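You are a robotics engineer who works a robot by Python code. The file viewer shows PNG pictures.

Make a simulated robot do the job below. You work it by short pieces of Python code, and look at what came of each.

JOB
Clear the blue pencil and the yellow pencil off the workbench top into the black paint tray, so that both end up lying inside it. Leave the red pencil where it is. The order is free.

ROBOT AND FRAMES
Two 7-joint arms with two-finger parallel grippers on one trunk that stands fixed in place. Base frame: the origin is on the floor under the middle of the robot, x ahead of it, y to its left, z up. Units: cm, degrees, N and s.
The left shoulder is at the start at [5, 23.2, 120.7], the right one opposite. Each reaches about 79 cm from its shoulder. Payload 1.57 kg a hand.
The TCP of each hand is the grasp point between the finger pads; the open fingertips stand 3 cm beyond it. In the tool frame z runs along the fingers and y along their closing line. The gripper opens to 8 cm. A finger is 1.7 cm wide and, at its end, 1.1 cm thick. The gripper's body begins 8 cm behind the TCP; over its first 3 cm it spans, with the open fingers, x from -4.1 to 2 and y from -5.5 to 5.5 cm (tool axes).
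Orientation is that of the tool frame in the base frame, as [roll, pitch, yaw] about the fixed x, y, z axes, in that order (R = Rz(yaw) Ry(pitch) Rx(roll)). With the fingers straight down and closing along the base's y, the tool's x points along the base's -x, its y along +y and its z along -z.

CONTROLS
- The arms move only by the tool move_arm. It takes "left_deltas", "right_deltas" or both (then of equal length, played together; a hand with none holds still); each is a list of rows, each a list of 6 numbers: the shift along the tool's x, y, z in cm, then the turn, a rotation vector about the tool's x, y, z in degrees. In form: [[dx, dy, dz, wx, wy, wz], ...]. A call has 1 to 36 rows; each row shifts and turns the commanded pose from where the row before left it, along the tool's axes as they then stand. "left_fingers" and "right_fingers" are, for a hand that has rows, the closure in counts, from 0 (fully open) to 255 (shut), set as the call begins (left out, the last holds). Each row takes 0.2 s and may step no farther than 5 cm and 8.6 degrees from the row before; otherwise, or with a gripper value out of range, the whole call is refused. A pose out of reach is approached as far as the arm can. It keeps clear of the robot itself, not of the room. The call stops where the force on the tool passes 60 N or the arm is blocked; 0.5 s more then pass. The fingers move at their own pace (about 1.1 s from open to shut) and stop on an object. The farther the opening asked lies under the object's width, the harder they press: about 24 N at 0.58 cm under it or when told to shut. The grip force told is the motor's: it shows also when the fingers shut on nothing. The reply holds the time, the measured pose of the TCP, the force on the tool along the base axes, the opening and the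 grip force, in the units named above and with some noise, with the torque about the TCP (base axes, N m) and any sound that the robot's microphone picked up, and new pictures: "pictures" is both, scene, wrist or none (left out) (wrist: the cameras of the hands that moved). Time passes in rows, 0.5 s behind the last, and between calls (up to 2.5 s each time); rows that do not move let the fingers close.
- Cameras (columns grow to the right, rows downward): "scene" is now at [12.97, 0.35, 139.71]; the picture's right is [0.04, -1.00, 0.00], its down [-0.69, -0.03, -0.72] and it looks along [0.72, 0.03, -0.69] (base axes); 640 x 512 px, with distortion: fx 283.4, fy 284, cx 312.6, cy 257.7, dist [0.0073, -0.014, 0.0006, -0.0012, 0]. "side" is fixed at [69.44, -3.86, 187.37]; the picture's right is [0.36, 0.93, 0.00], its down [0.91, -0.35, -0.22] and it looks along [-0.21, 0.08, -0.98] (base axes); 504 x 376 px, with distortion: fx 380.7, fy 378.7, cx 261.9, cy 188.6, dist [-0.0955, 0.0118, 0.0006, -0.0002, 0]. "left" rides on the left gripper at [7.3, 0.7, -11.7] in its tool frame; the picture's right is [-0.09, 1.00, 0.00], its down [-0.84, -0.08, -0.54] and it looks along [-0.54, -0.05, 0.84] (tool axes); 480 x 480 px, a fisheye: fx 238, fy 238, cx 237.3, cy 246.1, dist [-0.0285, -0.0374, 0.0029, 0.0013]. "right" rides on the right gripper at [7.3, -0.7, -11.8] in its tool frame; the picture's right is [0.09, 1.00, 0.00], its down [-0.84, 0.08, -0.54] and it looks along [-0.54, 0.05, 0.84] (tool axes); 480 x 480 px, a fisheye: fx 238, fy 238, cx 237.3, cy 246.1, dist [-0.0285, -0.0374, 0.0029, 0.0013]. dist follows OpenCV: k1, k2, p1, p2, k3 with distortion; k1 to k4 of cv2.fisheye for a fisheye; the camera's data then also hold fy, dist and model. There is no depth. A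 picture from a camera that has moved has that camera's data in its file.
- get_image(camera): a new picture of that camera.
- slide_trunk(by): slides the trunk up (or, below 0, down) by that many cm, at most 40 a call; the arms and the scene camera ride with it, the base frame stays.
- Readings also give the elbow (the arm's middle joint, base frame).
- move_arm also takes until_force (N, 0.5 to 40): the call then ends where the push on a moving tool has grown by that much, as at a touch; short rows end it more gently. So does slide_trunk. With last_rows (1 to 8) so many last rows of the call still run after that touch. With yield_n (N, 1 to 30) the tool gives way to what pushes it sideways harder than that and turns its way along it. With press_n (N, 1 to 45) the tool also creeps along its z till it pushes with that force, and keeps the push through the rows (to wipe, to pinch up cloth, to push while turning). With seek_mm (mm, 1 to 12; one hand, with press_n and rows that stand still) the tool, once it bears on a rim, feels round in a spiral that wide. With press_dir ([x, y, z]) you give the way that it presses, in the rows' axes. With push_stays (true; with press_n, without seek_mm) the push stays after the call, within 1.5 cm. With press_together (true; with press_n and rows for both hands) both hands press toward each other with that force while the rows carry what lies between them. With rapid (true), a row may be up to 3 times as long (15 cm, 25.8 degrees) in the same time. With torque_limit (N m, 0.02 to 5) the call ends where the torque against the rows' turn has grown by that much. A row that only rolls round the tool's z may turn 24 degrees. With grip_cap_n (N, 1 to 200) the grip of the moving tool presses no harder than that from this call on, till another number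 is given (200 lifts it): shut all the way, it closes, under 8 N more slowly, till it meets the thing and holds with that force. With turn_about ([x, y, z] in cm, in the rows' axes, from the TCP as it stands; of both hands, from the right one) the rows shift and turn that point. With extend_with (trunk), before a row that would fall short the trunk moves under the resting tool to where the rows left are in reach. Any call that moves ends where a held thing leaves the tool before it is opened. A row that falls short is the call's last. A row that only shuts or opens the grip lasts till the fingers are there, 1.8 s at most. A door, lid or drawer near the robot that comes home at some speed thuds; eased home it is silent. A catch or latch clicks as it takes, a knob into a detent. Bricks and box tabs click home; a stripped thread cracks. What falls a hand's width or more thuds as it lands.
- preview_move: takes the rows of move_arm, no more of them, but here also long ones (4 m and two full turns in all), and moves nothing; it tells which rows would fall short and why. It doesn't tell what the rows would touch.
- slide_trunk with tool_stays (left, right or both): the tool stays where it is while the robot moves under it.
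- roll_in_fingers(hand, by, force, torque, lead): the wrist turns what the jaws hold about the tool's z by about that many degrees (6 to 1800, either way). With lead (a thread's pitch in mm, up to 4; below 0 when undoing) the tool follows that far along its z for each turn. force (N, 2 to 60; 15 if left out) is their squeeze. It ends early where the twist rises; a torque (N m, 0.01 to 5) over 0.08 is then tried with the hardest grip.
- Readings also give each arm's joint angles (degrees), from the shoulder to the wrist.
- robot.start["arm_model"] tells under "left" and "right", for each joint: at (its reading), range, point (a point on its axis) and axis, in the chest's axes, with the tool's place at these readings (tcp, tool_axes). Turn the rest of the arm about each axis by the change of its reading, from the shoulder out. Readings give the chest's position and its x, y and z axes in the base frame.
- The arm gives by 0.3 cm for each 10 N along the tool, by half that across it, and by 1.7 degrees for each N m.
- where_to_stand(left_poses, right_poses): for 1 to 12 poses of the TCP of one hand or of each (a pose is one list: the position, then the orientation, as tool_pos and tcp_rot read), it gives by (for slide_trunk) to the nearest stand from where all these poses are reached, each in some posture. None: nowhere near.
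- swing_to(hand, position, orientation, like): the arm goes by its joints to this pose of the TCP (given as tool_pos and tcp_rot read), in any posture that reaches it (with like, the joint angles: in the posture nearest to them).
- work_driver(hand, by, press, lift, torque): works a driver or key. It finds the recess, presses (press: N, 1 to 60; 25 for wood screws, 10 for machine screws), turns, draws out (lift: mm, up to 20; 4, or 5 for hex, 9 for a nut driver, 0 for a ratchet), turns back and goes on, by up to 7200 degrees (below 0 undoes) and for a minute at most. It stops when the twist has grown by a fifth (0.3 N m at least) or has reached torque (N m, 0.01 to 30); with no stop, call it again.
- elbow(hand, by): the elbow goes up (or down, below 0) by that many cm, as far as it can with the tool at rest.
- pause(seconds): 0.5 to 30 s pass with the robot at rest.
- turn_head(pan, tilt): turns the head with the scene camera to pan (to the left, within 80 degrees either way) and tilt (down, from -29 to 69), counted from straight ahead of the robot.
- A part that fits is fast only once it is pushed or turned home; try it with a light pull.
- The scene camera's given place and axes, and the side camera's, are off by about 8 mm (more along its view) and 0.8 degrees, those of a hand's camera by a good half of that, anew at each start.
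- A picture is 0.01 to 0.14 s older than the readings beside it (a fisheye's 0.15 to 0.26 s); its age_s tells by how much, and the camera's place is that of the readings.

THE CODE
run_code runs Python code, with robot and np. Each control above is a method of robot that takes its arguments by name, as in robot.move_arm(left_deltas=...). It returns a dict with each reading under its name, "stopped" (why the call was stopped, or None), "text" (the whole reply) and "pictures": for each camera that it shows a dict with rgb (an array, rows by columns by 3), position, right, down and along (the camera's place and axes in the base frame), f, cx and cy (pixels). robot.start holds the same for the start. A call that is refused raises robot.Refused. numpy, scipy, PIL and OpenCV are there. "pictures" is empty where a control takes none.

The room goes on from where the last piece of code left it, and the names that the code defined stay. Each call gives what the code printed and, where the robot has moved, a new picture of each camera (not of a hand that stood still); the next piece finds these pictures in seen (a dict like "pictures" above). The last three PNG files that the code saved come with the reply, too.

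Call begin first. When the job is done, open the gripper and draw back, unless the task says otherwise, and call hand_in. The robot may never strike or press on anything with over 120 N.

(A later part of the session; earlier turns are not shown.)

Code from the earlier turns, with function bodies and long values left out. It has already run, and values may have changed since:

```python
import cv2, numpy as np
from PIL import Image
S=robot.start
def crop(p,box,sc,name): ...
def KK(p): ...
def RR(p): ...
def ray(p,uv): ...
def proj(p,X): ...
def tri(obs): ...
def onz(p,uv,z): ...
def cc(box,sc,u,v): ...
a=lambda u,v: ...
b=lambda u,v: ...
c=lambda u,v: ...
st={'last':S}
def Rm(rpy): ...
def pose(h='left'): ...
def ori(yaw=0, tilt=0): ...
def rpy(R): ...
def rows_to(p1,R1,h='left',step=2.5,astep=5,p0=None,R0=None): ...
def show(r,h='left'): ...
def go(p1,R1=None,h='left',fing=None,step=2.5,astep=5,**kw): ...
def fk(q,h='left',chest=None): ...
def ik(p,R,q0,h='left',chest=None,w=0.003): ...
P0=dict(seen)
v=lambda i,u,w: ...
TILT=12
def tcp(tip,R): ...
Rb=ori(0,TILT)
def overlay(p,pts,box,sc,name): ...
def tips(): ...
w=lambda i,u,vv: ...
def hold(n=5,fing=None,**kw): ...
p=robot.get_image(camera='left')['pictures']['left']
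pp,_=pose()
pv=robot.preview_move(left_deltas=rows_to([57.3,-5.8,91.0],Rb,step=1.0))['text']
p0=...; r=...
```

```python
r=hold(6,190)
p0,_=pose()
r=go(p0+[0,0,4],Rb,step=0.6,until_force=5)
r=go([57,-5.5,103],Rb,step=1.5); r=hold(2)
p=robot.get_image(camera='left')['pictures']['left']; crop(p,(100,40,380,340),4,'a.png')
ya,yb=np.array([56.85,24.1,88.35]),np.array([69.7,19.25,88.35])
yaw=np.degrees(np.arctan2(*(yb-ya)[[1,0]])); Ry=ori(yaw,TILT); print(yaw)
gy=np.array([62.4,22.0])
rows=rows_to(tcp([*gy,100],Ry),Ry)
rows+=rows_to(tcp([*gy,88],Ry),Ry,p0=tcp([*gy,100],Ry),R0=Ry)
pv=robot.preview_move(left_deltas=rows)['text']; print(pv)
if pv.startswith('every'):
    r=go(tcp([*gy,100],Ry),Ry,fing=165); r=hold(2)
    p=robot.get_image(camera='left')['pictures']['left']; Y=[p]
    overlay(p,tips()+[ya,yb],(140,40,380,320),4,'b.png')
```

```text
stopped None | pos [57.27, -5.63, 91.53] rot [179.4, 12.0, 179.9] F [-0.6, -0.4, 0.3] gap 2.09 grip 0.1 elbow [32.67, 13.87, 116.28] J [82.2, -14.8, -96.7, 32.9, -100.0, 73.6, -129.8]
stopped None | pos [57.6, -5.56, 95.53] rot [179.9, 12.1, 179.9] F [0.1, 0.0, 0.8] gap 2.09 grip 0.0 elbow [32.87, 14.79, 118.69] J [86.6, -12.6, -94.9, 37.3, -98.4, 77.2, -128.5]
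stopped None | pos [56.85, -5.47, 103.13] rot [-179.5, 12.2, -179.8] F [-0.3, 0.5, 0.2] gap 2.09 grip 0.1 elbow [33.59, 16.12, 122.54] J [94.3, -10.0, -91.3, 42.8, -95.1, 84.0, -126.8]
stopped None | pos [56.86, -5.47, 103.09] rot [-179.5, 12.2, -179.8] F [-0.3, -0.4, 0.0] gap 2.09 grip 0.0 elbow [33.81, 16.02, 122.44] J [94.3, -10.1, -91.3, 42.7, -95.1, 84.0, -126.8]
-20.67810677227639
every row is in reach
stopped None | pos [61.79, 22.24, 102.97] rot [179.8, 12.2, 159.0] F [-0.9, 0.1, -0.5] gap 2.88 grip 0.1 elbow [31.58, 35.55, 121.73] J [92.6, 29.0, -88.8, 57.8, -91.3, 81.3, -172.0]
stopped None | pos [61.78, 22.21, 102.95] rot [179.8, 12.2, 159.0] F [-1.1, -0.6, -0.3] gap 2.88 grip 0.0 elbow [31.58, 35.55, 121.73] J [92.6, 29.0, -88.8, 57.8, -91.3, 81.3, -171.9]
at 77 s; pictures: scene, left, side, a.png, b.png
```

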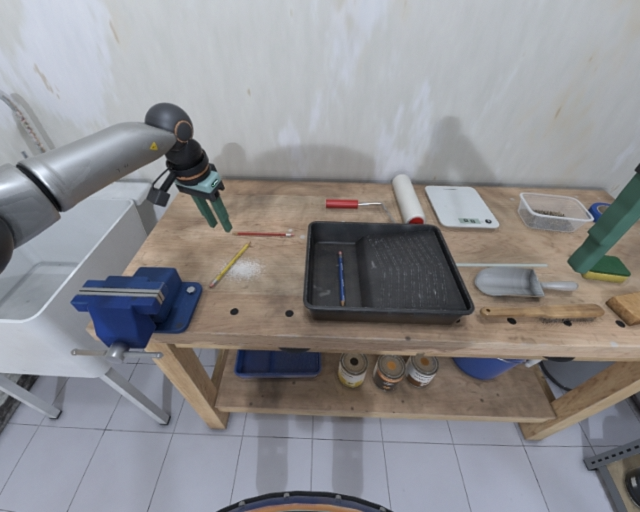

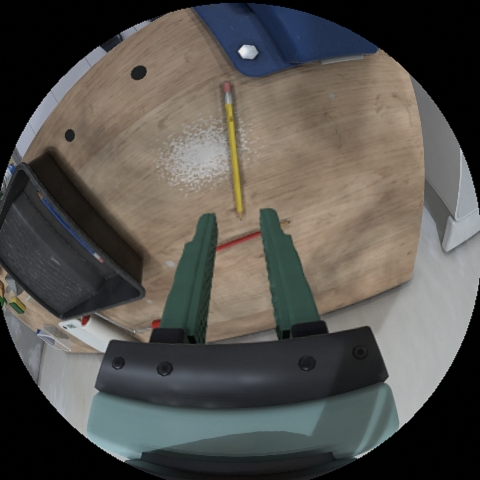

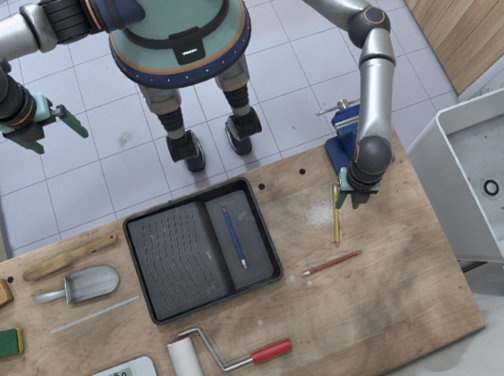

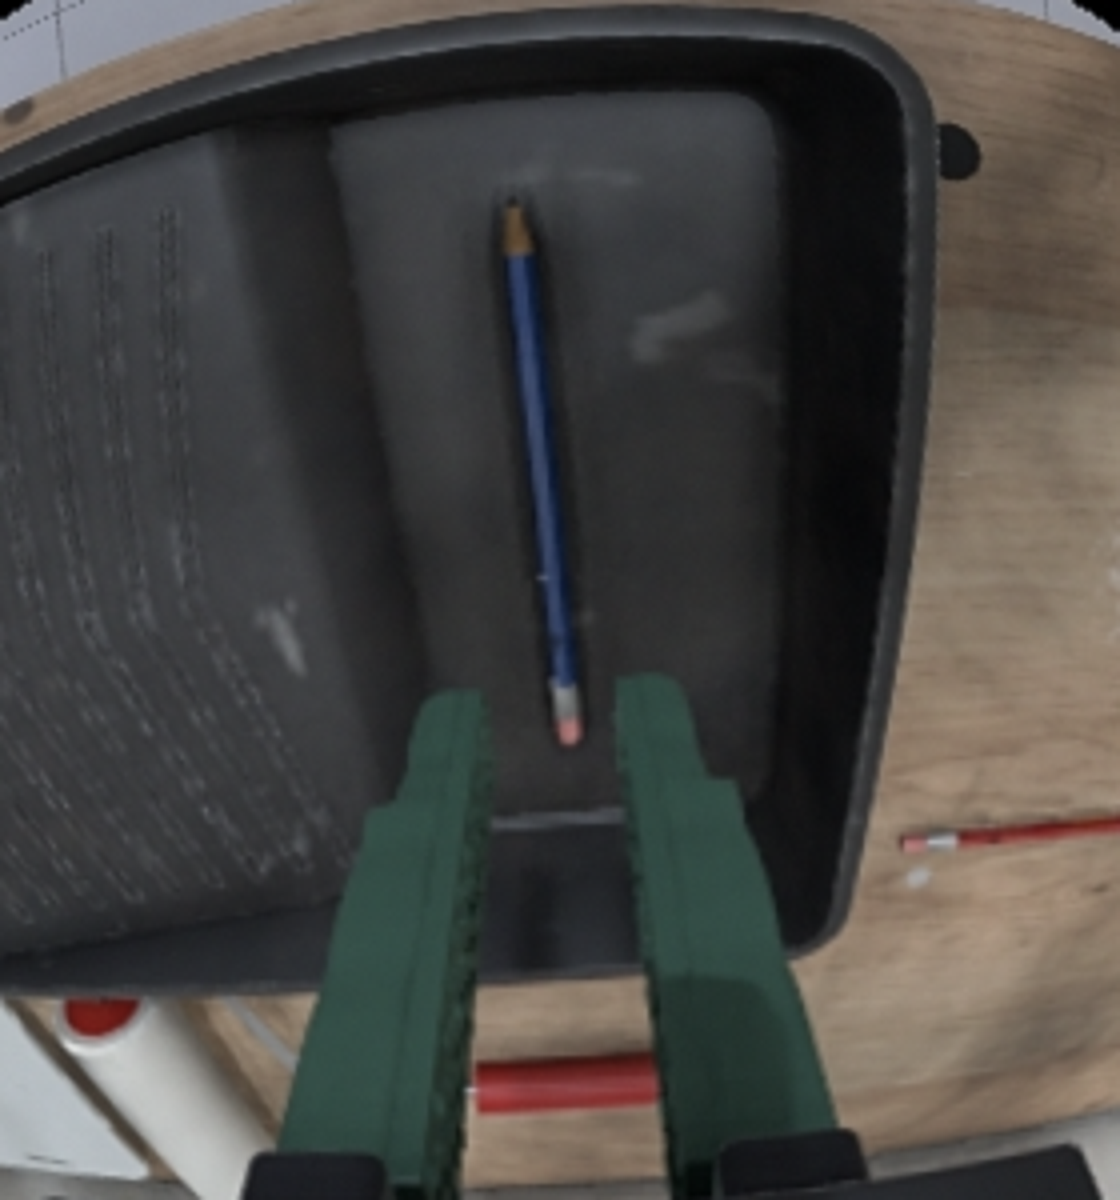

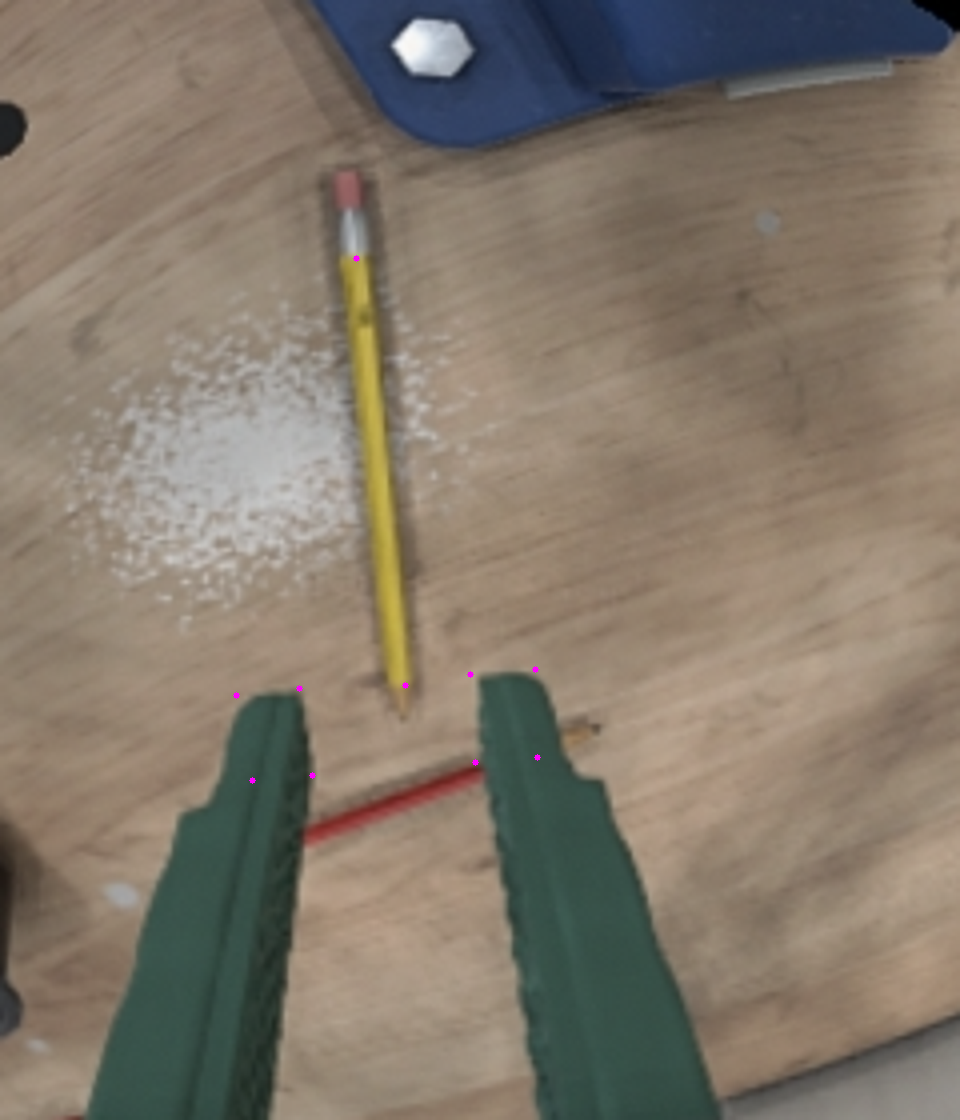

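```python
gy=np.array([62.4,21.92])
r=go(tcp([*gy,94],Ry),Ry,step=0.6,until_force=3)
if r['stopped'] is None and r['left_elbow'][2]>112:
    r=go(tcp([*gy,90],Ry),Ry,step=0.5,until_force=3)
r=hold(2)
p=robot.get_image(camera='left')['pictures']['left']; Y.append(p)
overlay(p,tips()+[ya,yb],(140,40,380,320),4,'b.png')
s=robot.get_image(camera='scene')['pictures']['scene']
crop(s,(80,150,300,340),4,'a.png')
```

```text
stopped None | pos [61.84, 22.05, 96.91] rot [179.9, 11.8, 159.4] F [0.0, -0.5, -0.6] gap 2.88 grip 0.0 elbow [32.0, 35.34, 119.01] J [86.8, 28.3, -90.1, 56.9, -93.3, 75.4, -171.7]
stopped None | pos [61.71, 22.24, 92.89] rot [179.9, 11.8, 159.4] F [-0.2, 0.2, 0.1] gap 2.88 grip 0.1 elbow [31.64, 35.0, 117.1] J [82.9, 27.6, -90.9, 55.2, -94.4, 71.3, -172.4]
stopped None | pos [61.71, 22.24, 92.91] rot [179.9, 11.8, 159.4] F [-0.1, 0.2, 0.0] gap 2.88 grip 0.0 elbow [31.64, 35.0, 117.1] J [82.9, 27.7, -90.9, 55.3, -94.4, 71.3, -172.4]
at 83 s; pictures: scene, left, side, b.png, a.png
```

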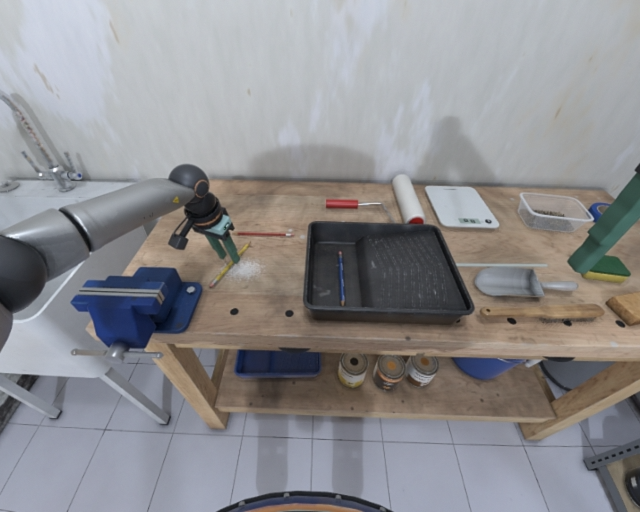

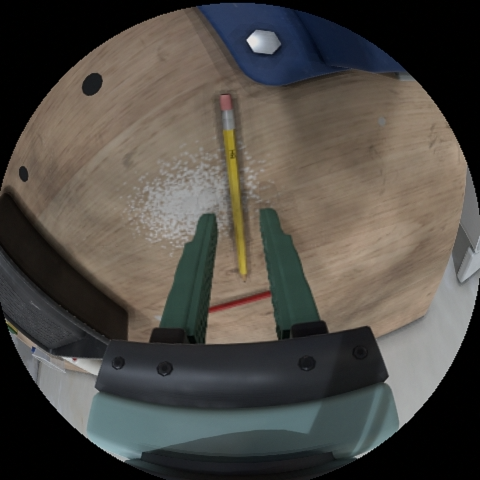

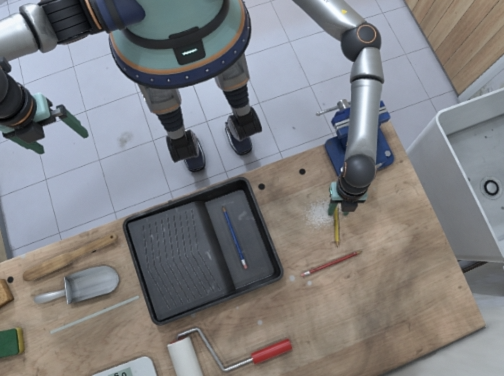

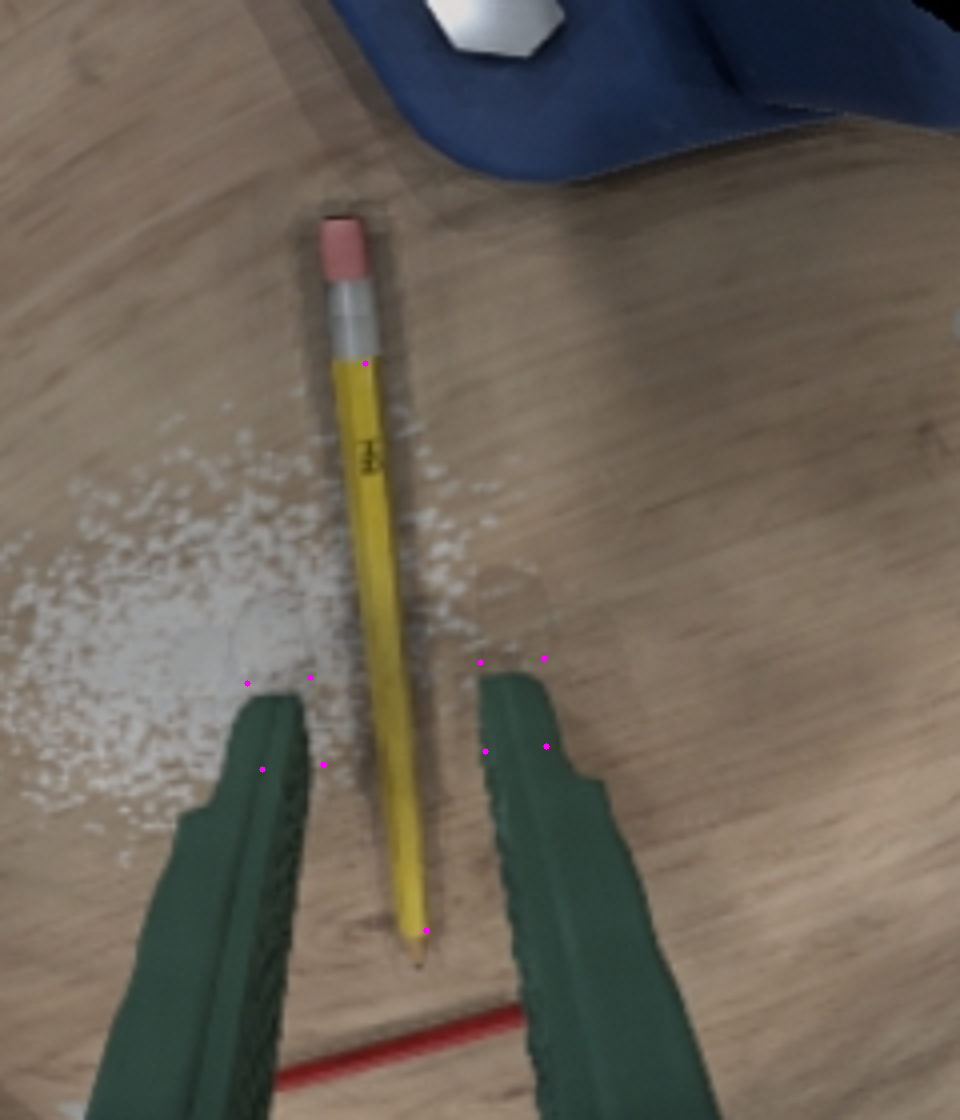

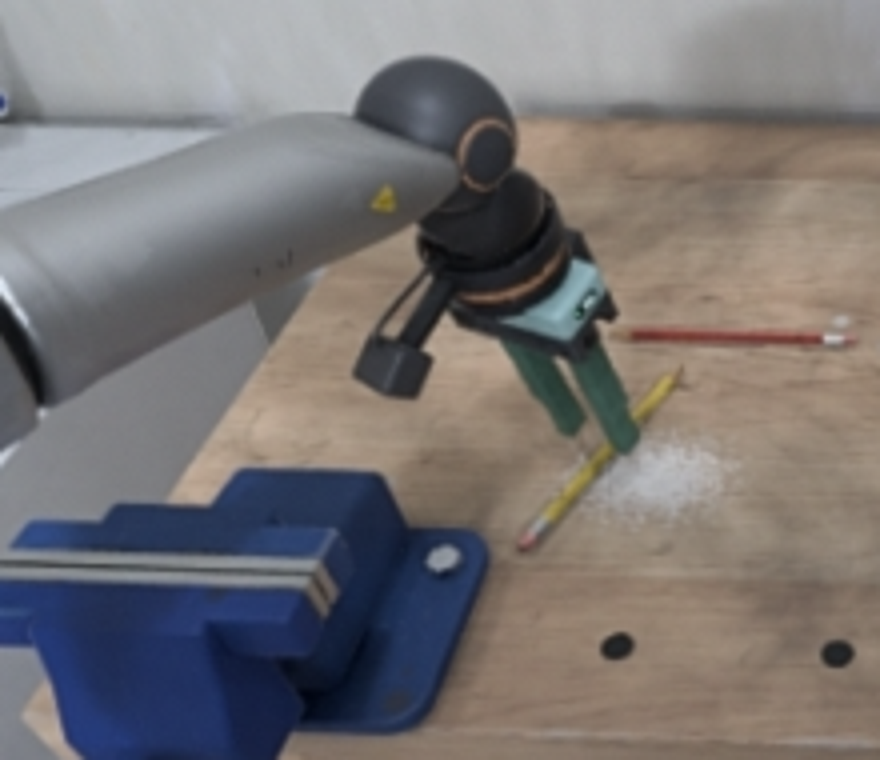

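```python
p0,_=pose()
r=go([p0[0],p0[1]-0.08,90.6],None,step=0.12,until_force=2.5); r=hold(3); print(r['left_mean force'])
z=r['left_tool_pos'][2]
if z<91.25:
    if r['left_mean force'][2]>1.2:
        p0,_=pose(); r=go(p0+[0,0,0.08],None)
    r=hold(9,255,grip_cap_n=12); print(r['left_mean force'])
    p0,_=pose()
    if 0.3<r['left_finger_gap']<1.0:
        r=go(p0+[0,0,2.5],None,step=0.4); r=hold(2)
p=robot.get_image(camera='left')['pictures']['left']
crop(p,(140,60,340,340),4,'a.png')
```

```text
stopped stopped in row 19 (left hand): the force on the tool changed by as much as was asked; the commanded pose now lies on the row's line, as far along as the tool got | pos [61.78, 22.17, 91.01] rot [179.9, 11.8, 159.4] F [-0.2, 0.0, -0.2] gap 2.88 grip 0.1 elbow [31.81, 34.72, 116.79] J [83.2, 26.9, -96.0, 54.0, -91.1, 67.5, -172.8]
stopped None | pos [61.79, 22.18, 91.01] rot [179.9, 11.8, 159.4] F [0.1, 0.2, -0.7] gap 2.88 grip 0.1 elbow [31.81, 34.72, 116.79] J [83.2, 26.9, -96.0, 54.0, -91.2, 67.5, -172.8]
[0.04, -0.26, 0.38]
stopped None | pos [61.79, 22.18, 91.02] rot [179.9, 11.8, 159.4] F [-0.2, 0.4, -0.1] gap 0.65 grip 20.2 elbow [31.97, 34.79, 116.96] J [83.2, 26.9, -96.0, 54.0, -91.2, 67.5, -172.8]
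[0.1, 0.05, -0.01]
stopped None | pos [61.77, 22.16, 93.65] rot [-180.0, 11.9, 159.4] F [-0.3, 0.0, 1.0] gap 0.65 grip 20.1 elbow [31.82, 34.91, 118.22] J [85.7, 27.7, -95.4, 55.8, -90.7, 70.1, -172.1]
stopped None | pos [61.77, 22.18, 93.63] rot [179.9, 11.8, 159.4] F [-0.3, -0.1, 0.2] gap 0.65 grip 20.5 elbow [31.82, 34.91, 118.22] J [85.7, 27.7, -95.4, 55.7, -90.7, 70.1, -172.1]
at 93 s; pictures: scene, left, side, a.png
```

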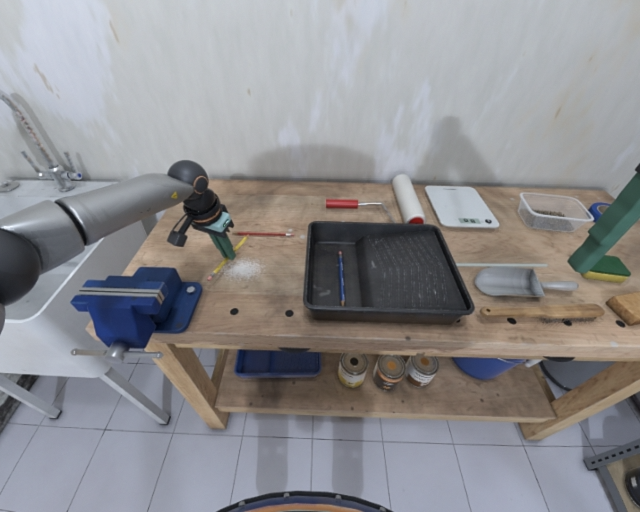

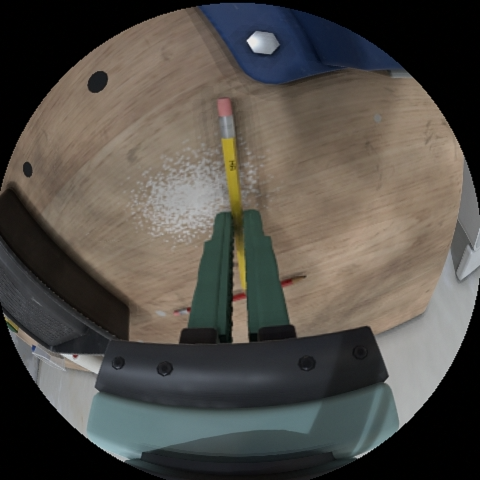

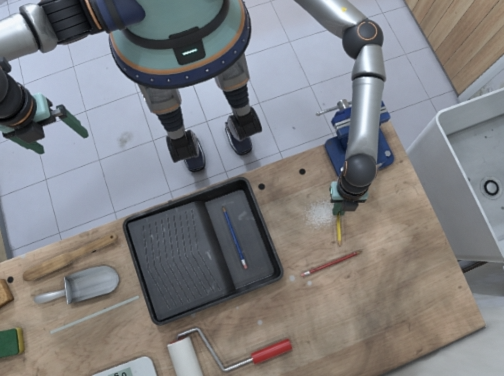

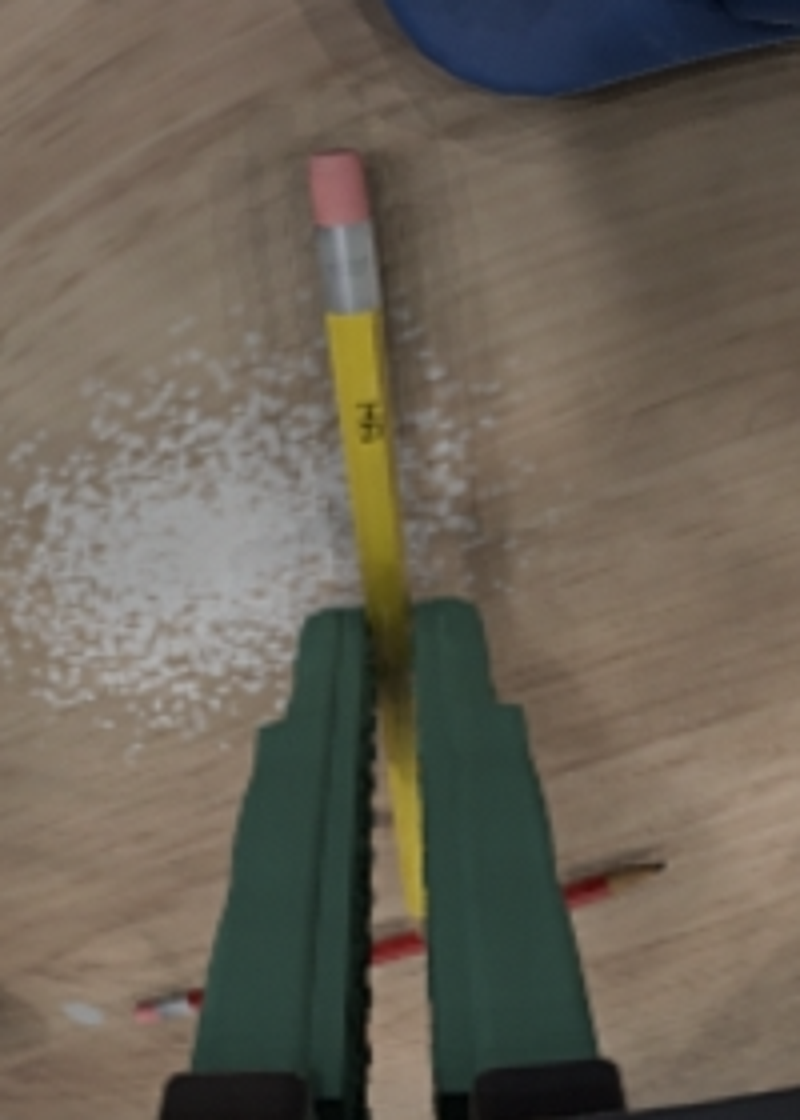

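```python
p0,_=pose()
r=go([p0[0],p0[1],102],None,step=1.2)
pv=robot.preview_move(left_deltas=rows_to([57.7,-2.3,101.8],Rb,step=1.5))['text']; print(pv)
if pv.startswith('every'):
    r=go([57.7,-2.3,101.8],Rb,step=1.5); r=hold(2)
p=robot.get_image(camera='left')['pictures']['left']
pp,_=pose()
overlay(p,[[x,y,88.4] for x in (47.5,59,71.4) for y in (-10,0.9)]+[[49.8,pp[1],88.7],[67.4,pp[1],88.7]],(100,40,380,340),4,'a.png')
```

```text
stopped None | pos [61.74, 22.09, 101.98] rot [179.9, 11.9, 159.4] F [-0.5, -0.1, -1.0] gap 0.65 grip 20.8 elbow [31.81, 35.36, 122.0] J [93.7, 28.5, -92.9, 57.2, -88.4, 79.0, -171.8]
every row is in reach
stopped None | pos [57.75, -2.22, 101.69] rot [179.7, 12.0, -179.9] F [-0.4, -0.3, 0.5] gap 0.65 grip 20.2 elbow [33.8, 18.71, 122.84] J [94.6, -4.6, -96.0, 47.5, -92.0, 81.2, -127.2]
stopped None | pos [57.75, -2.21, 101.67] rot [179.7, 12.1, -179.9] F [0.4, 0.6, -1.2] gap 0.65 grip 20.8 elbow [33.8, 18.71, 122.84] J [94.6, -4.5, -96.0, 47.6, -92.0, 81.1, -127.2]
at 99 s; pictures: scene, left, side, a.png
```

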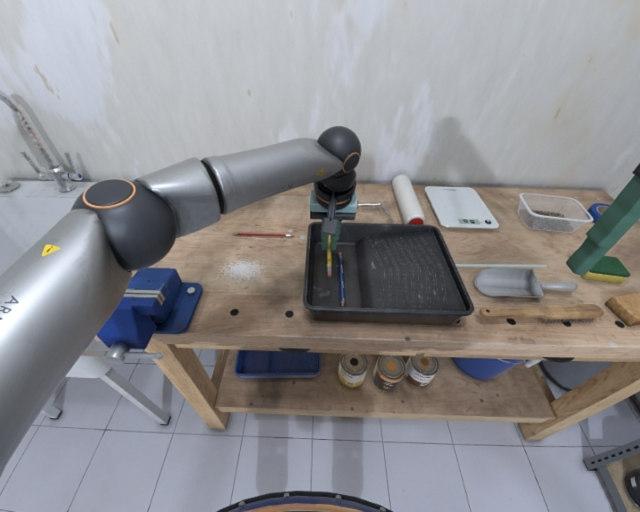

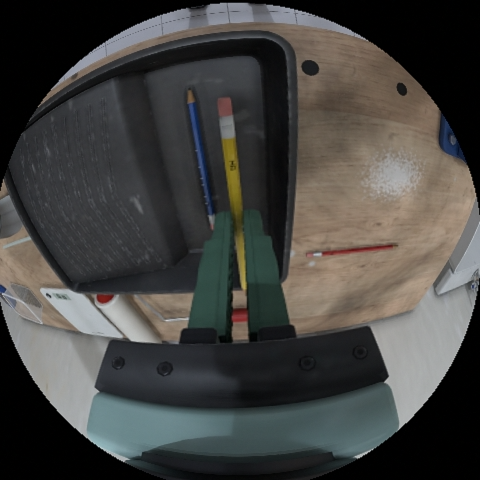

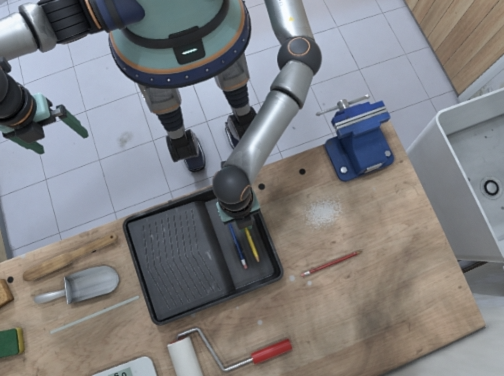

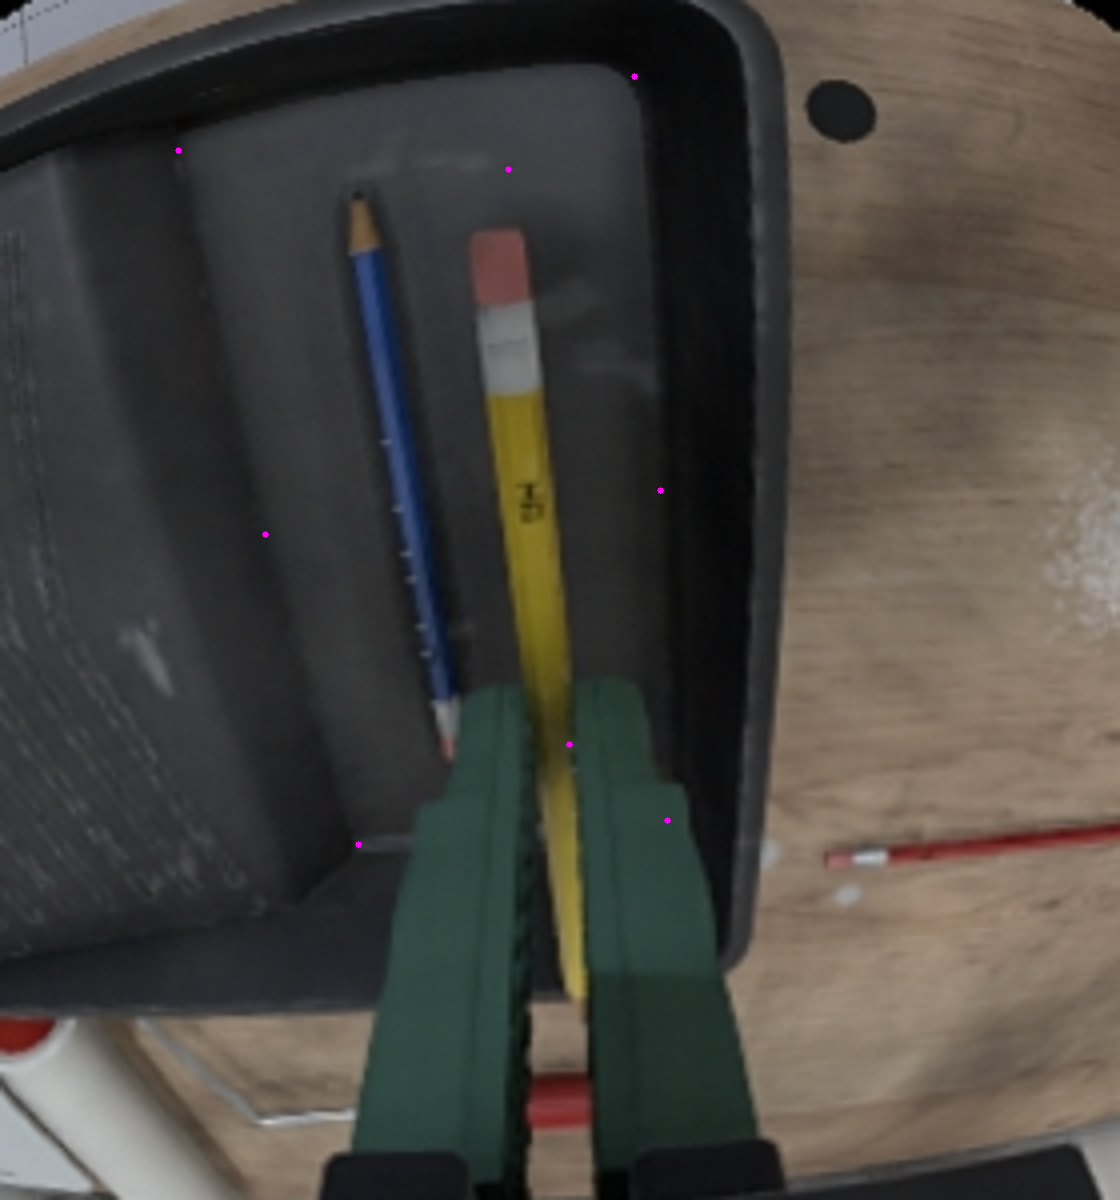

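```python
r=go([57.7,-2.3,92.3],Rb,step=0.6,until_force=3)
if r['stopped'] is None:
    p0,_=pose(); r=go([p0[0],p0[1],91.0],None,step=0.1,until_force=2.2)
r=hold(3); print(r['left_mean force'])
if r['left_tool_pos'][2]<91.75:
    r=hold(6,192)
    p0,_=pose()
    r=go(p0+[0,0,4],Rb,step=0.6,until_force=5)
    r=go([56.5,-2.5,104],Rb,step=1.5); r=hold(2)
p=robot.get_image(camera='left')['pictures']['left']; crop(p,(100,40,380,340),4,'a.png')
```

```text
stopped None | pos [57.64, -2.42, 92.54] rot [-179.7, 12.0, -179.8] F [0.5, 0.5, 0.7] gap 0.65 grip 19.9 elbow [33.85, 18.37, 117.7] J [85.4, -5.8, -100.1, 45.2, -96.1, 72.2, -126.5]
stopped stopped in row 13 (left hand): the force on the tool changed by as much as was asked; the commanded pose now lies on the row's line, as far along as the tool got | pos [57.52, -2.48, 91.59] rot [-179.7, 12.0, -179.9] F [0.1, 0.8, -0.1] gap 0.65 grip 20.5 elbow [34.18, 18.19, 117.73] J [84.3, -6.1, -100.6, 44.5, -96.5, 71.3, -126.6]
stopped None | pos [57.53, -2.48, 91.6] rot [-179.7, 12.0, -179.8] F [0.4, -0.2, -0.1] gap 0.65 grip 20.2 elbow [34.18, 18.19, 117.73] J [84.3, -6.1, -100.6, 44.5, -96.5, 71.3, -126.6]
[0.04, -0.08, 0.02]
stopped None | pos [57.53, -2.48, 91.6] rot [-179.7, 12.0, -179.8] F [-0.8, 1.1, -0.2] gap 1.93 grip 0.1 elbow [34.18, 18.19, 117.73] J [84.3, -6.1, -100.6, 44.5, -96.5, 71.3, -126.6]
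stopped None | pos [57.49, -2.4, 95.59] rot [-179.9, 11.8, 179.8] F [-0.8, -0.4, -0.3] gap 1.93 grip 0.1 elbow [33.95, 18.45, 119.62] J [88.5, -5.1, -98.8, 46.6, -94.6, 75.4, -126.8]
stopped None | pos [56.47, -2.4, 103.91] rot [180.0, 11.8, 179.8] F [0.8, -0.3, 0.2] gap 1.93 grip 0.0 elbow [33.95, 19.83, 124.06] J [97.1, -3.0, -94.8, 52.0, -90.9, 83.5, -125.0]
stopped None | pos [56.49, -2.42, 103.89] rot [180.0, 11.8, 179.8] F [0.5, 0.0, 0.0] gap 1.93 grip 0.1 elbow [33.95, 19.83, 124.06] J [97.0, -3.0, -94.8, 51.9, -90.9, 83.4, -125.0]
at 112 s; pictures: scene, left, side, a.png
```

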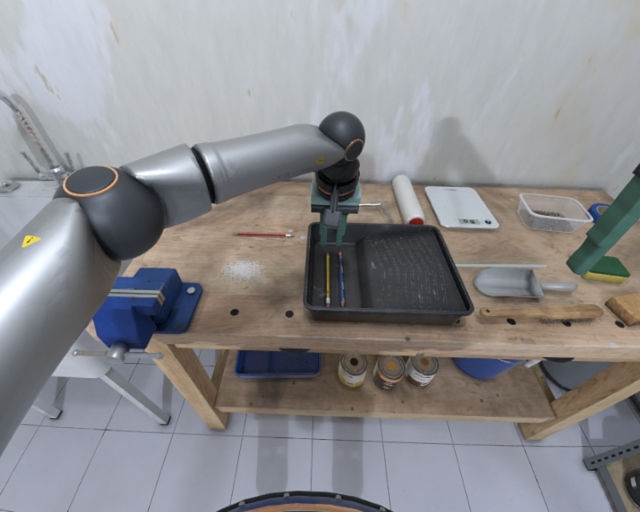

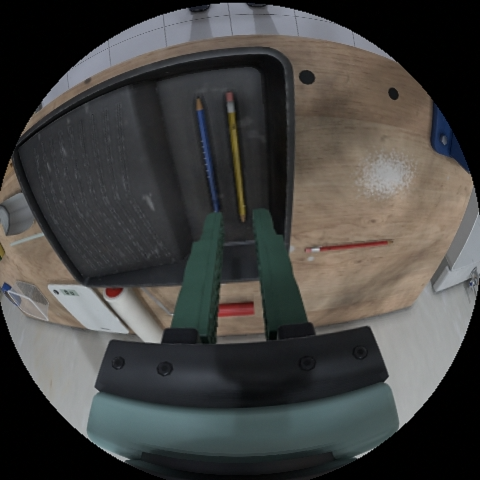

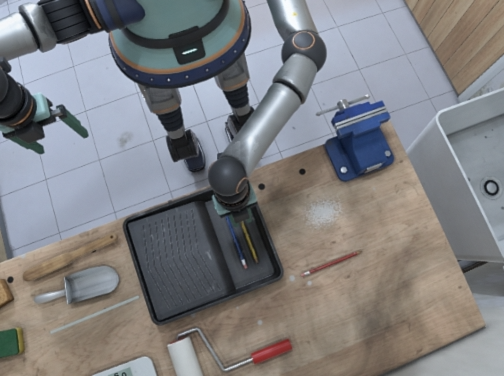

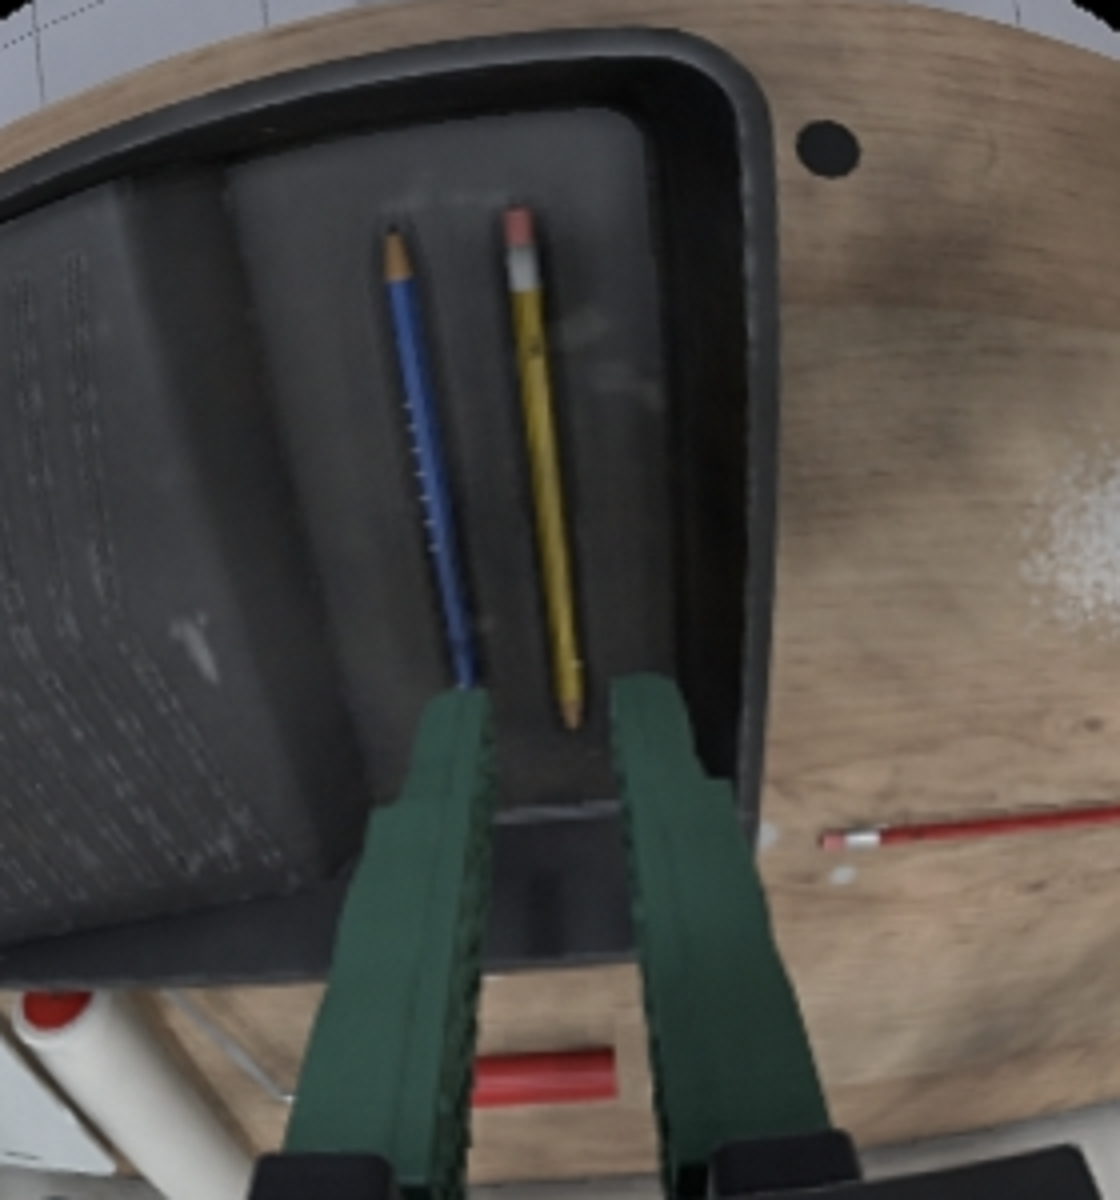

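```python
r=go([52,5,113],ori(0,15),fing=0)
r=go([42,20,121],ori(0,15)); r=robot.pause(seconds=3); st['last']=r; show(r)
s=robot.get_image(camera='side')['pictures']['side']; c2=robot.get_image(camera='scene')['pictures']['scene']
def pair(p,q,box,sc,name):
    A=Image.fromarray(np.vstack([p['rgb'][box[1]:box[3],box[0]:box[2]],q['rgb'][box[1]:box[3],box[0]:box[2]]])); A.resize((A.width*sc,A.height*sc),Image.BICUBIC).save(name)
pair(S['pictures']['side'],s,(0,150,420,376),3,'a.png')
pair(P0['scene'],c2,(180,165,640,350),3,'b.png')
```

```text
stopped None | pos [52.09, 4.97, 113.11] rot [-179.7, 15.3, -179.8] F [0.2, 0.5, 0.0] gap 8.01 grip 0.1 elbow [32.27, 29.62, 129.25] J [107.3, 16.4, -90.5, 79.7, -88.1, 90.2, -116.6]
stopped None | pos [41.91, 19.96, 121.17] rot [179.9, 15.0, 179.9] F [-0.9, 0.3, -0.4] gap 8.01 grip 0.0 elbow [23.83, 43.17, 131.18] J [118.2, 46.9, -83.4, 106.7, -76.5, 102.9, -118.3]
stopped None | pos [41.94, 19.92, 121.16] rot [179.9, 14.9, 179.9] F [-0.1, 0.3, -0.2] gap 8.01 grip 0.0 elbow [24.02, 43.43, 131.12] J [118.1, 46.7, -83.4, 106.5, -76.5, 103.0, -118.2]
at 119 s; pictures: scene, left, side, a.png, b.png
```

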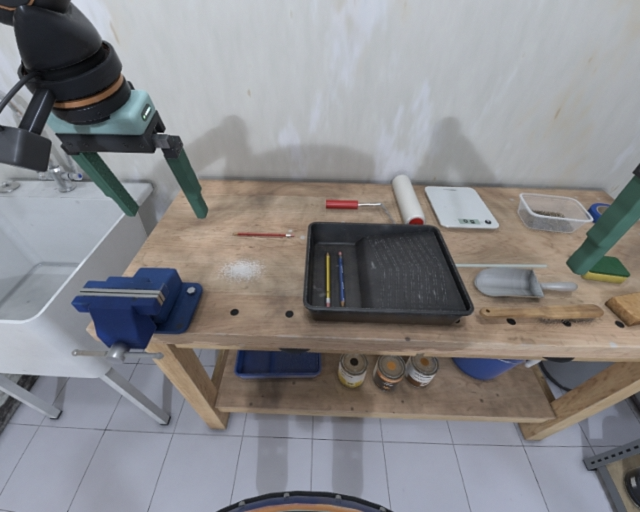

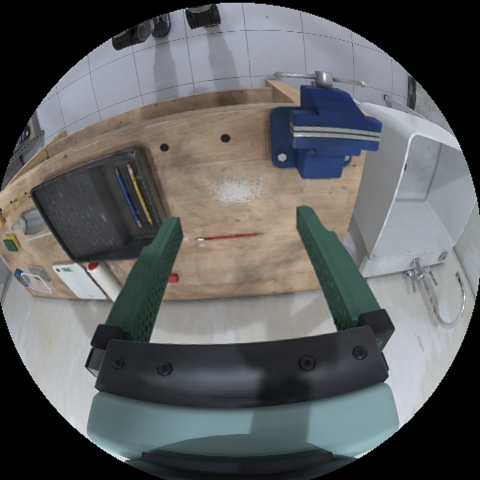

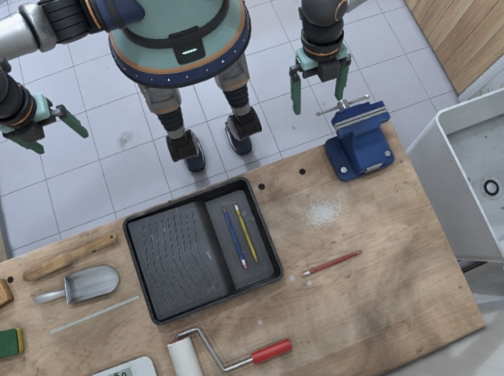

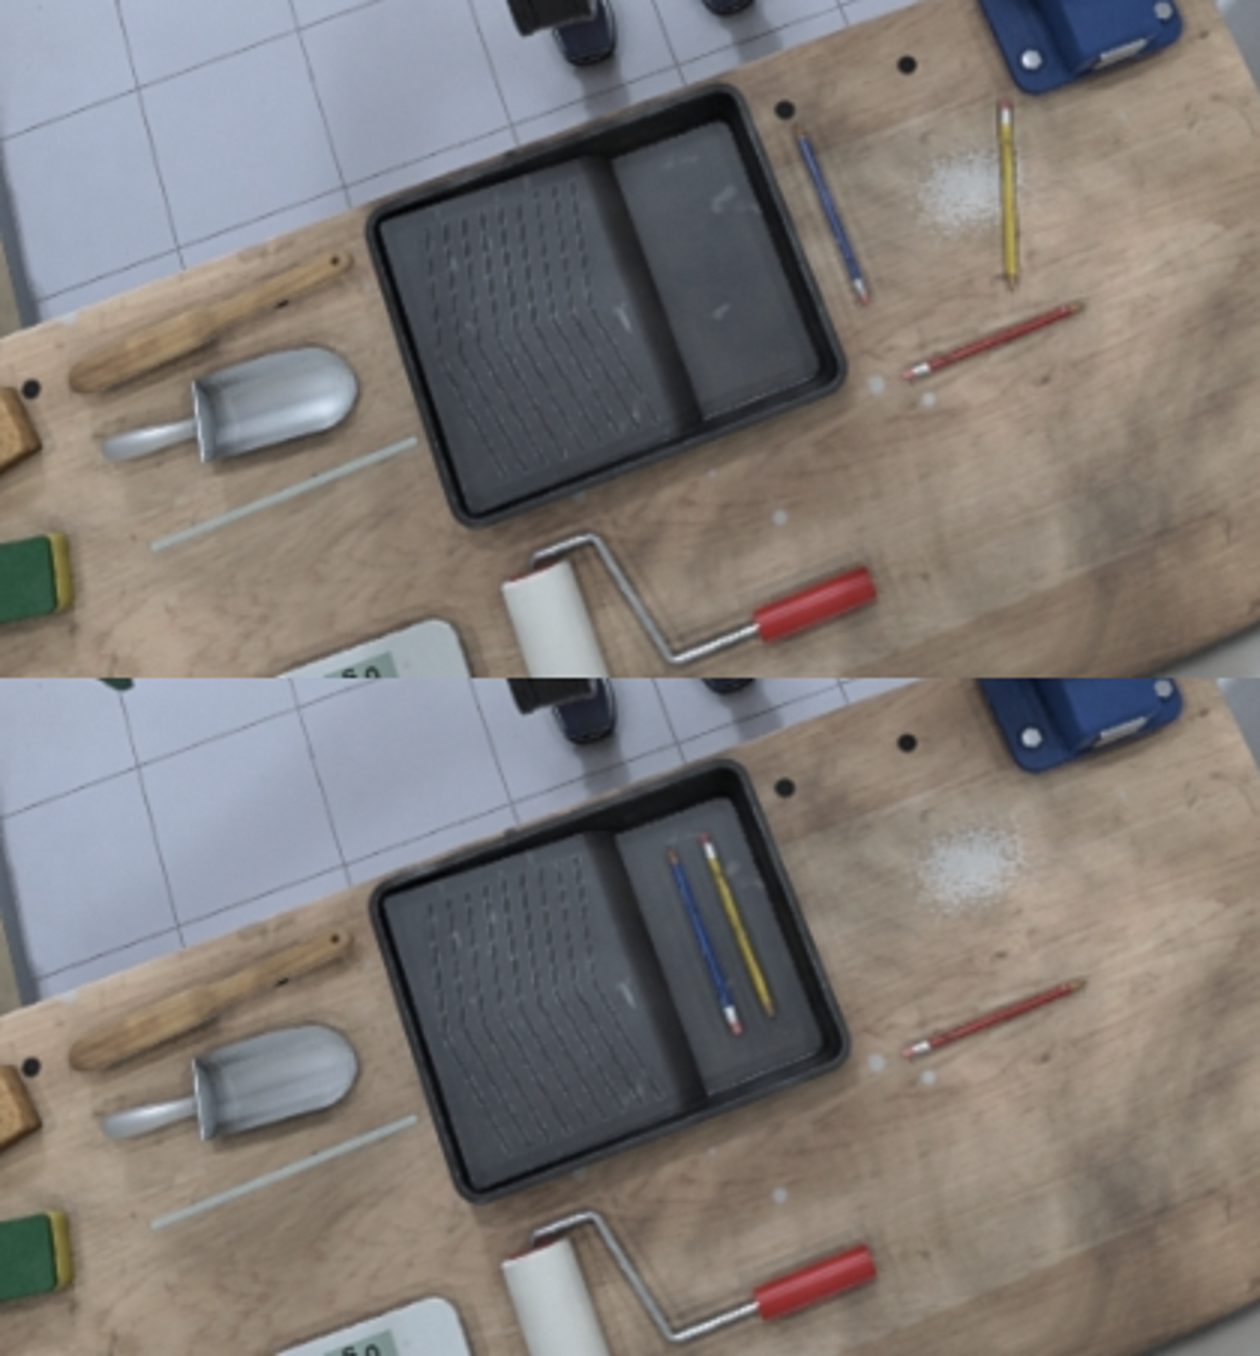

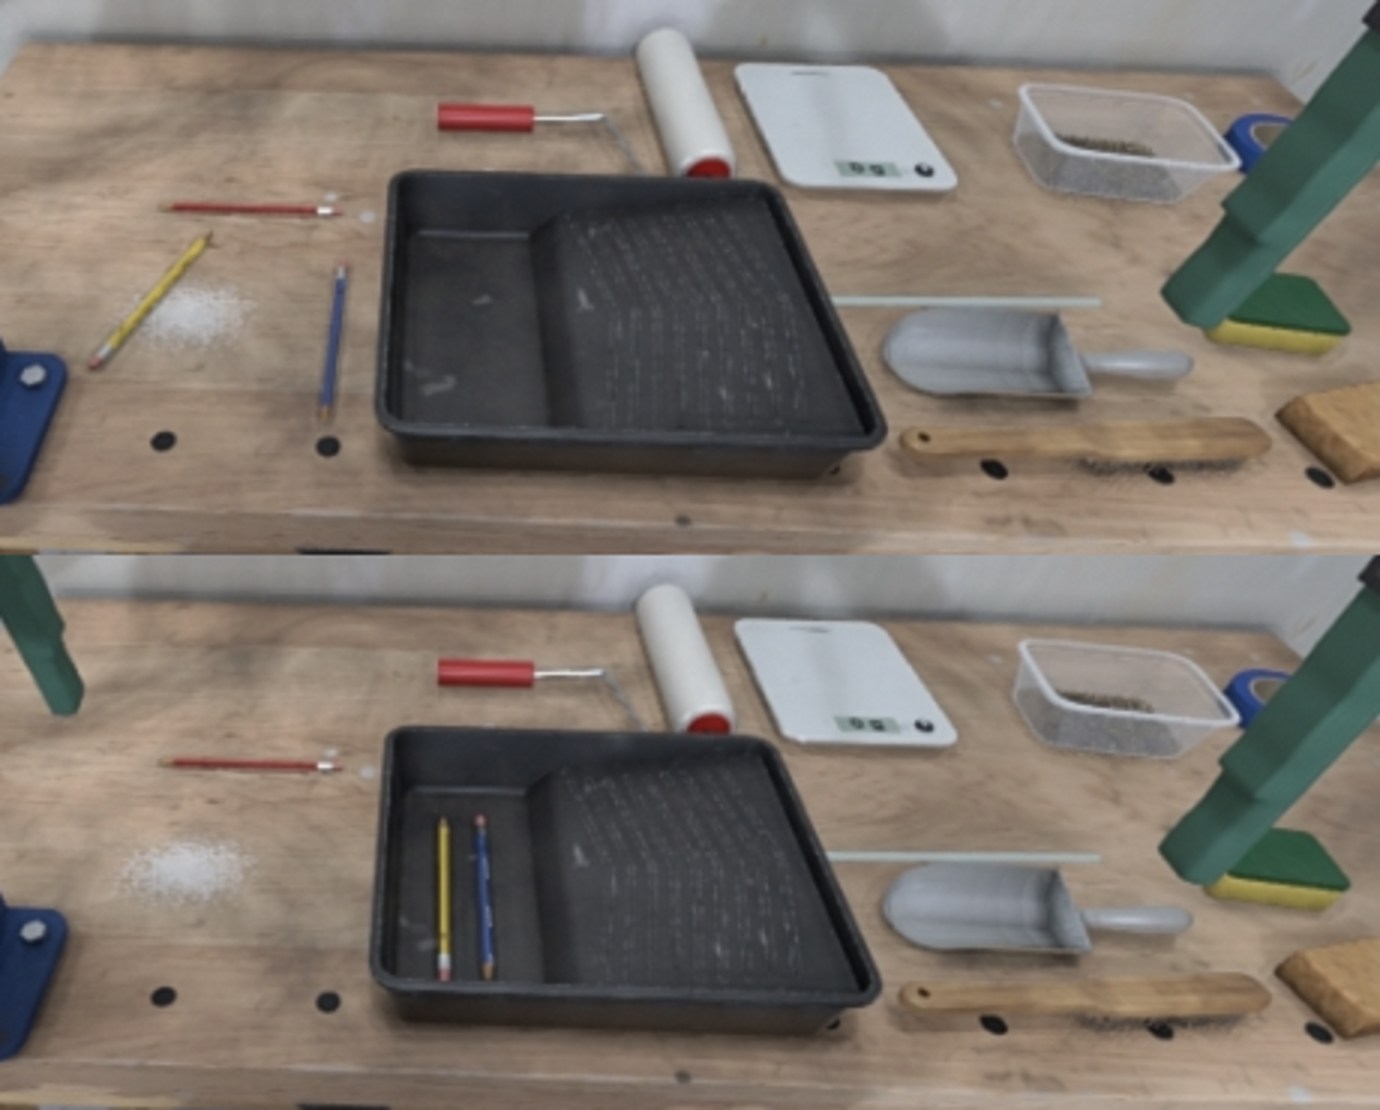

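Request:
hand_in()

```text
Handed in.
```

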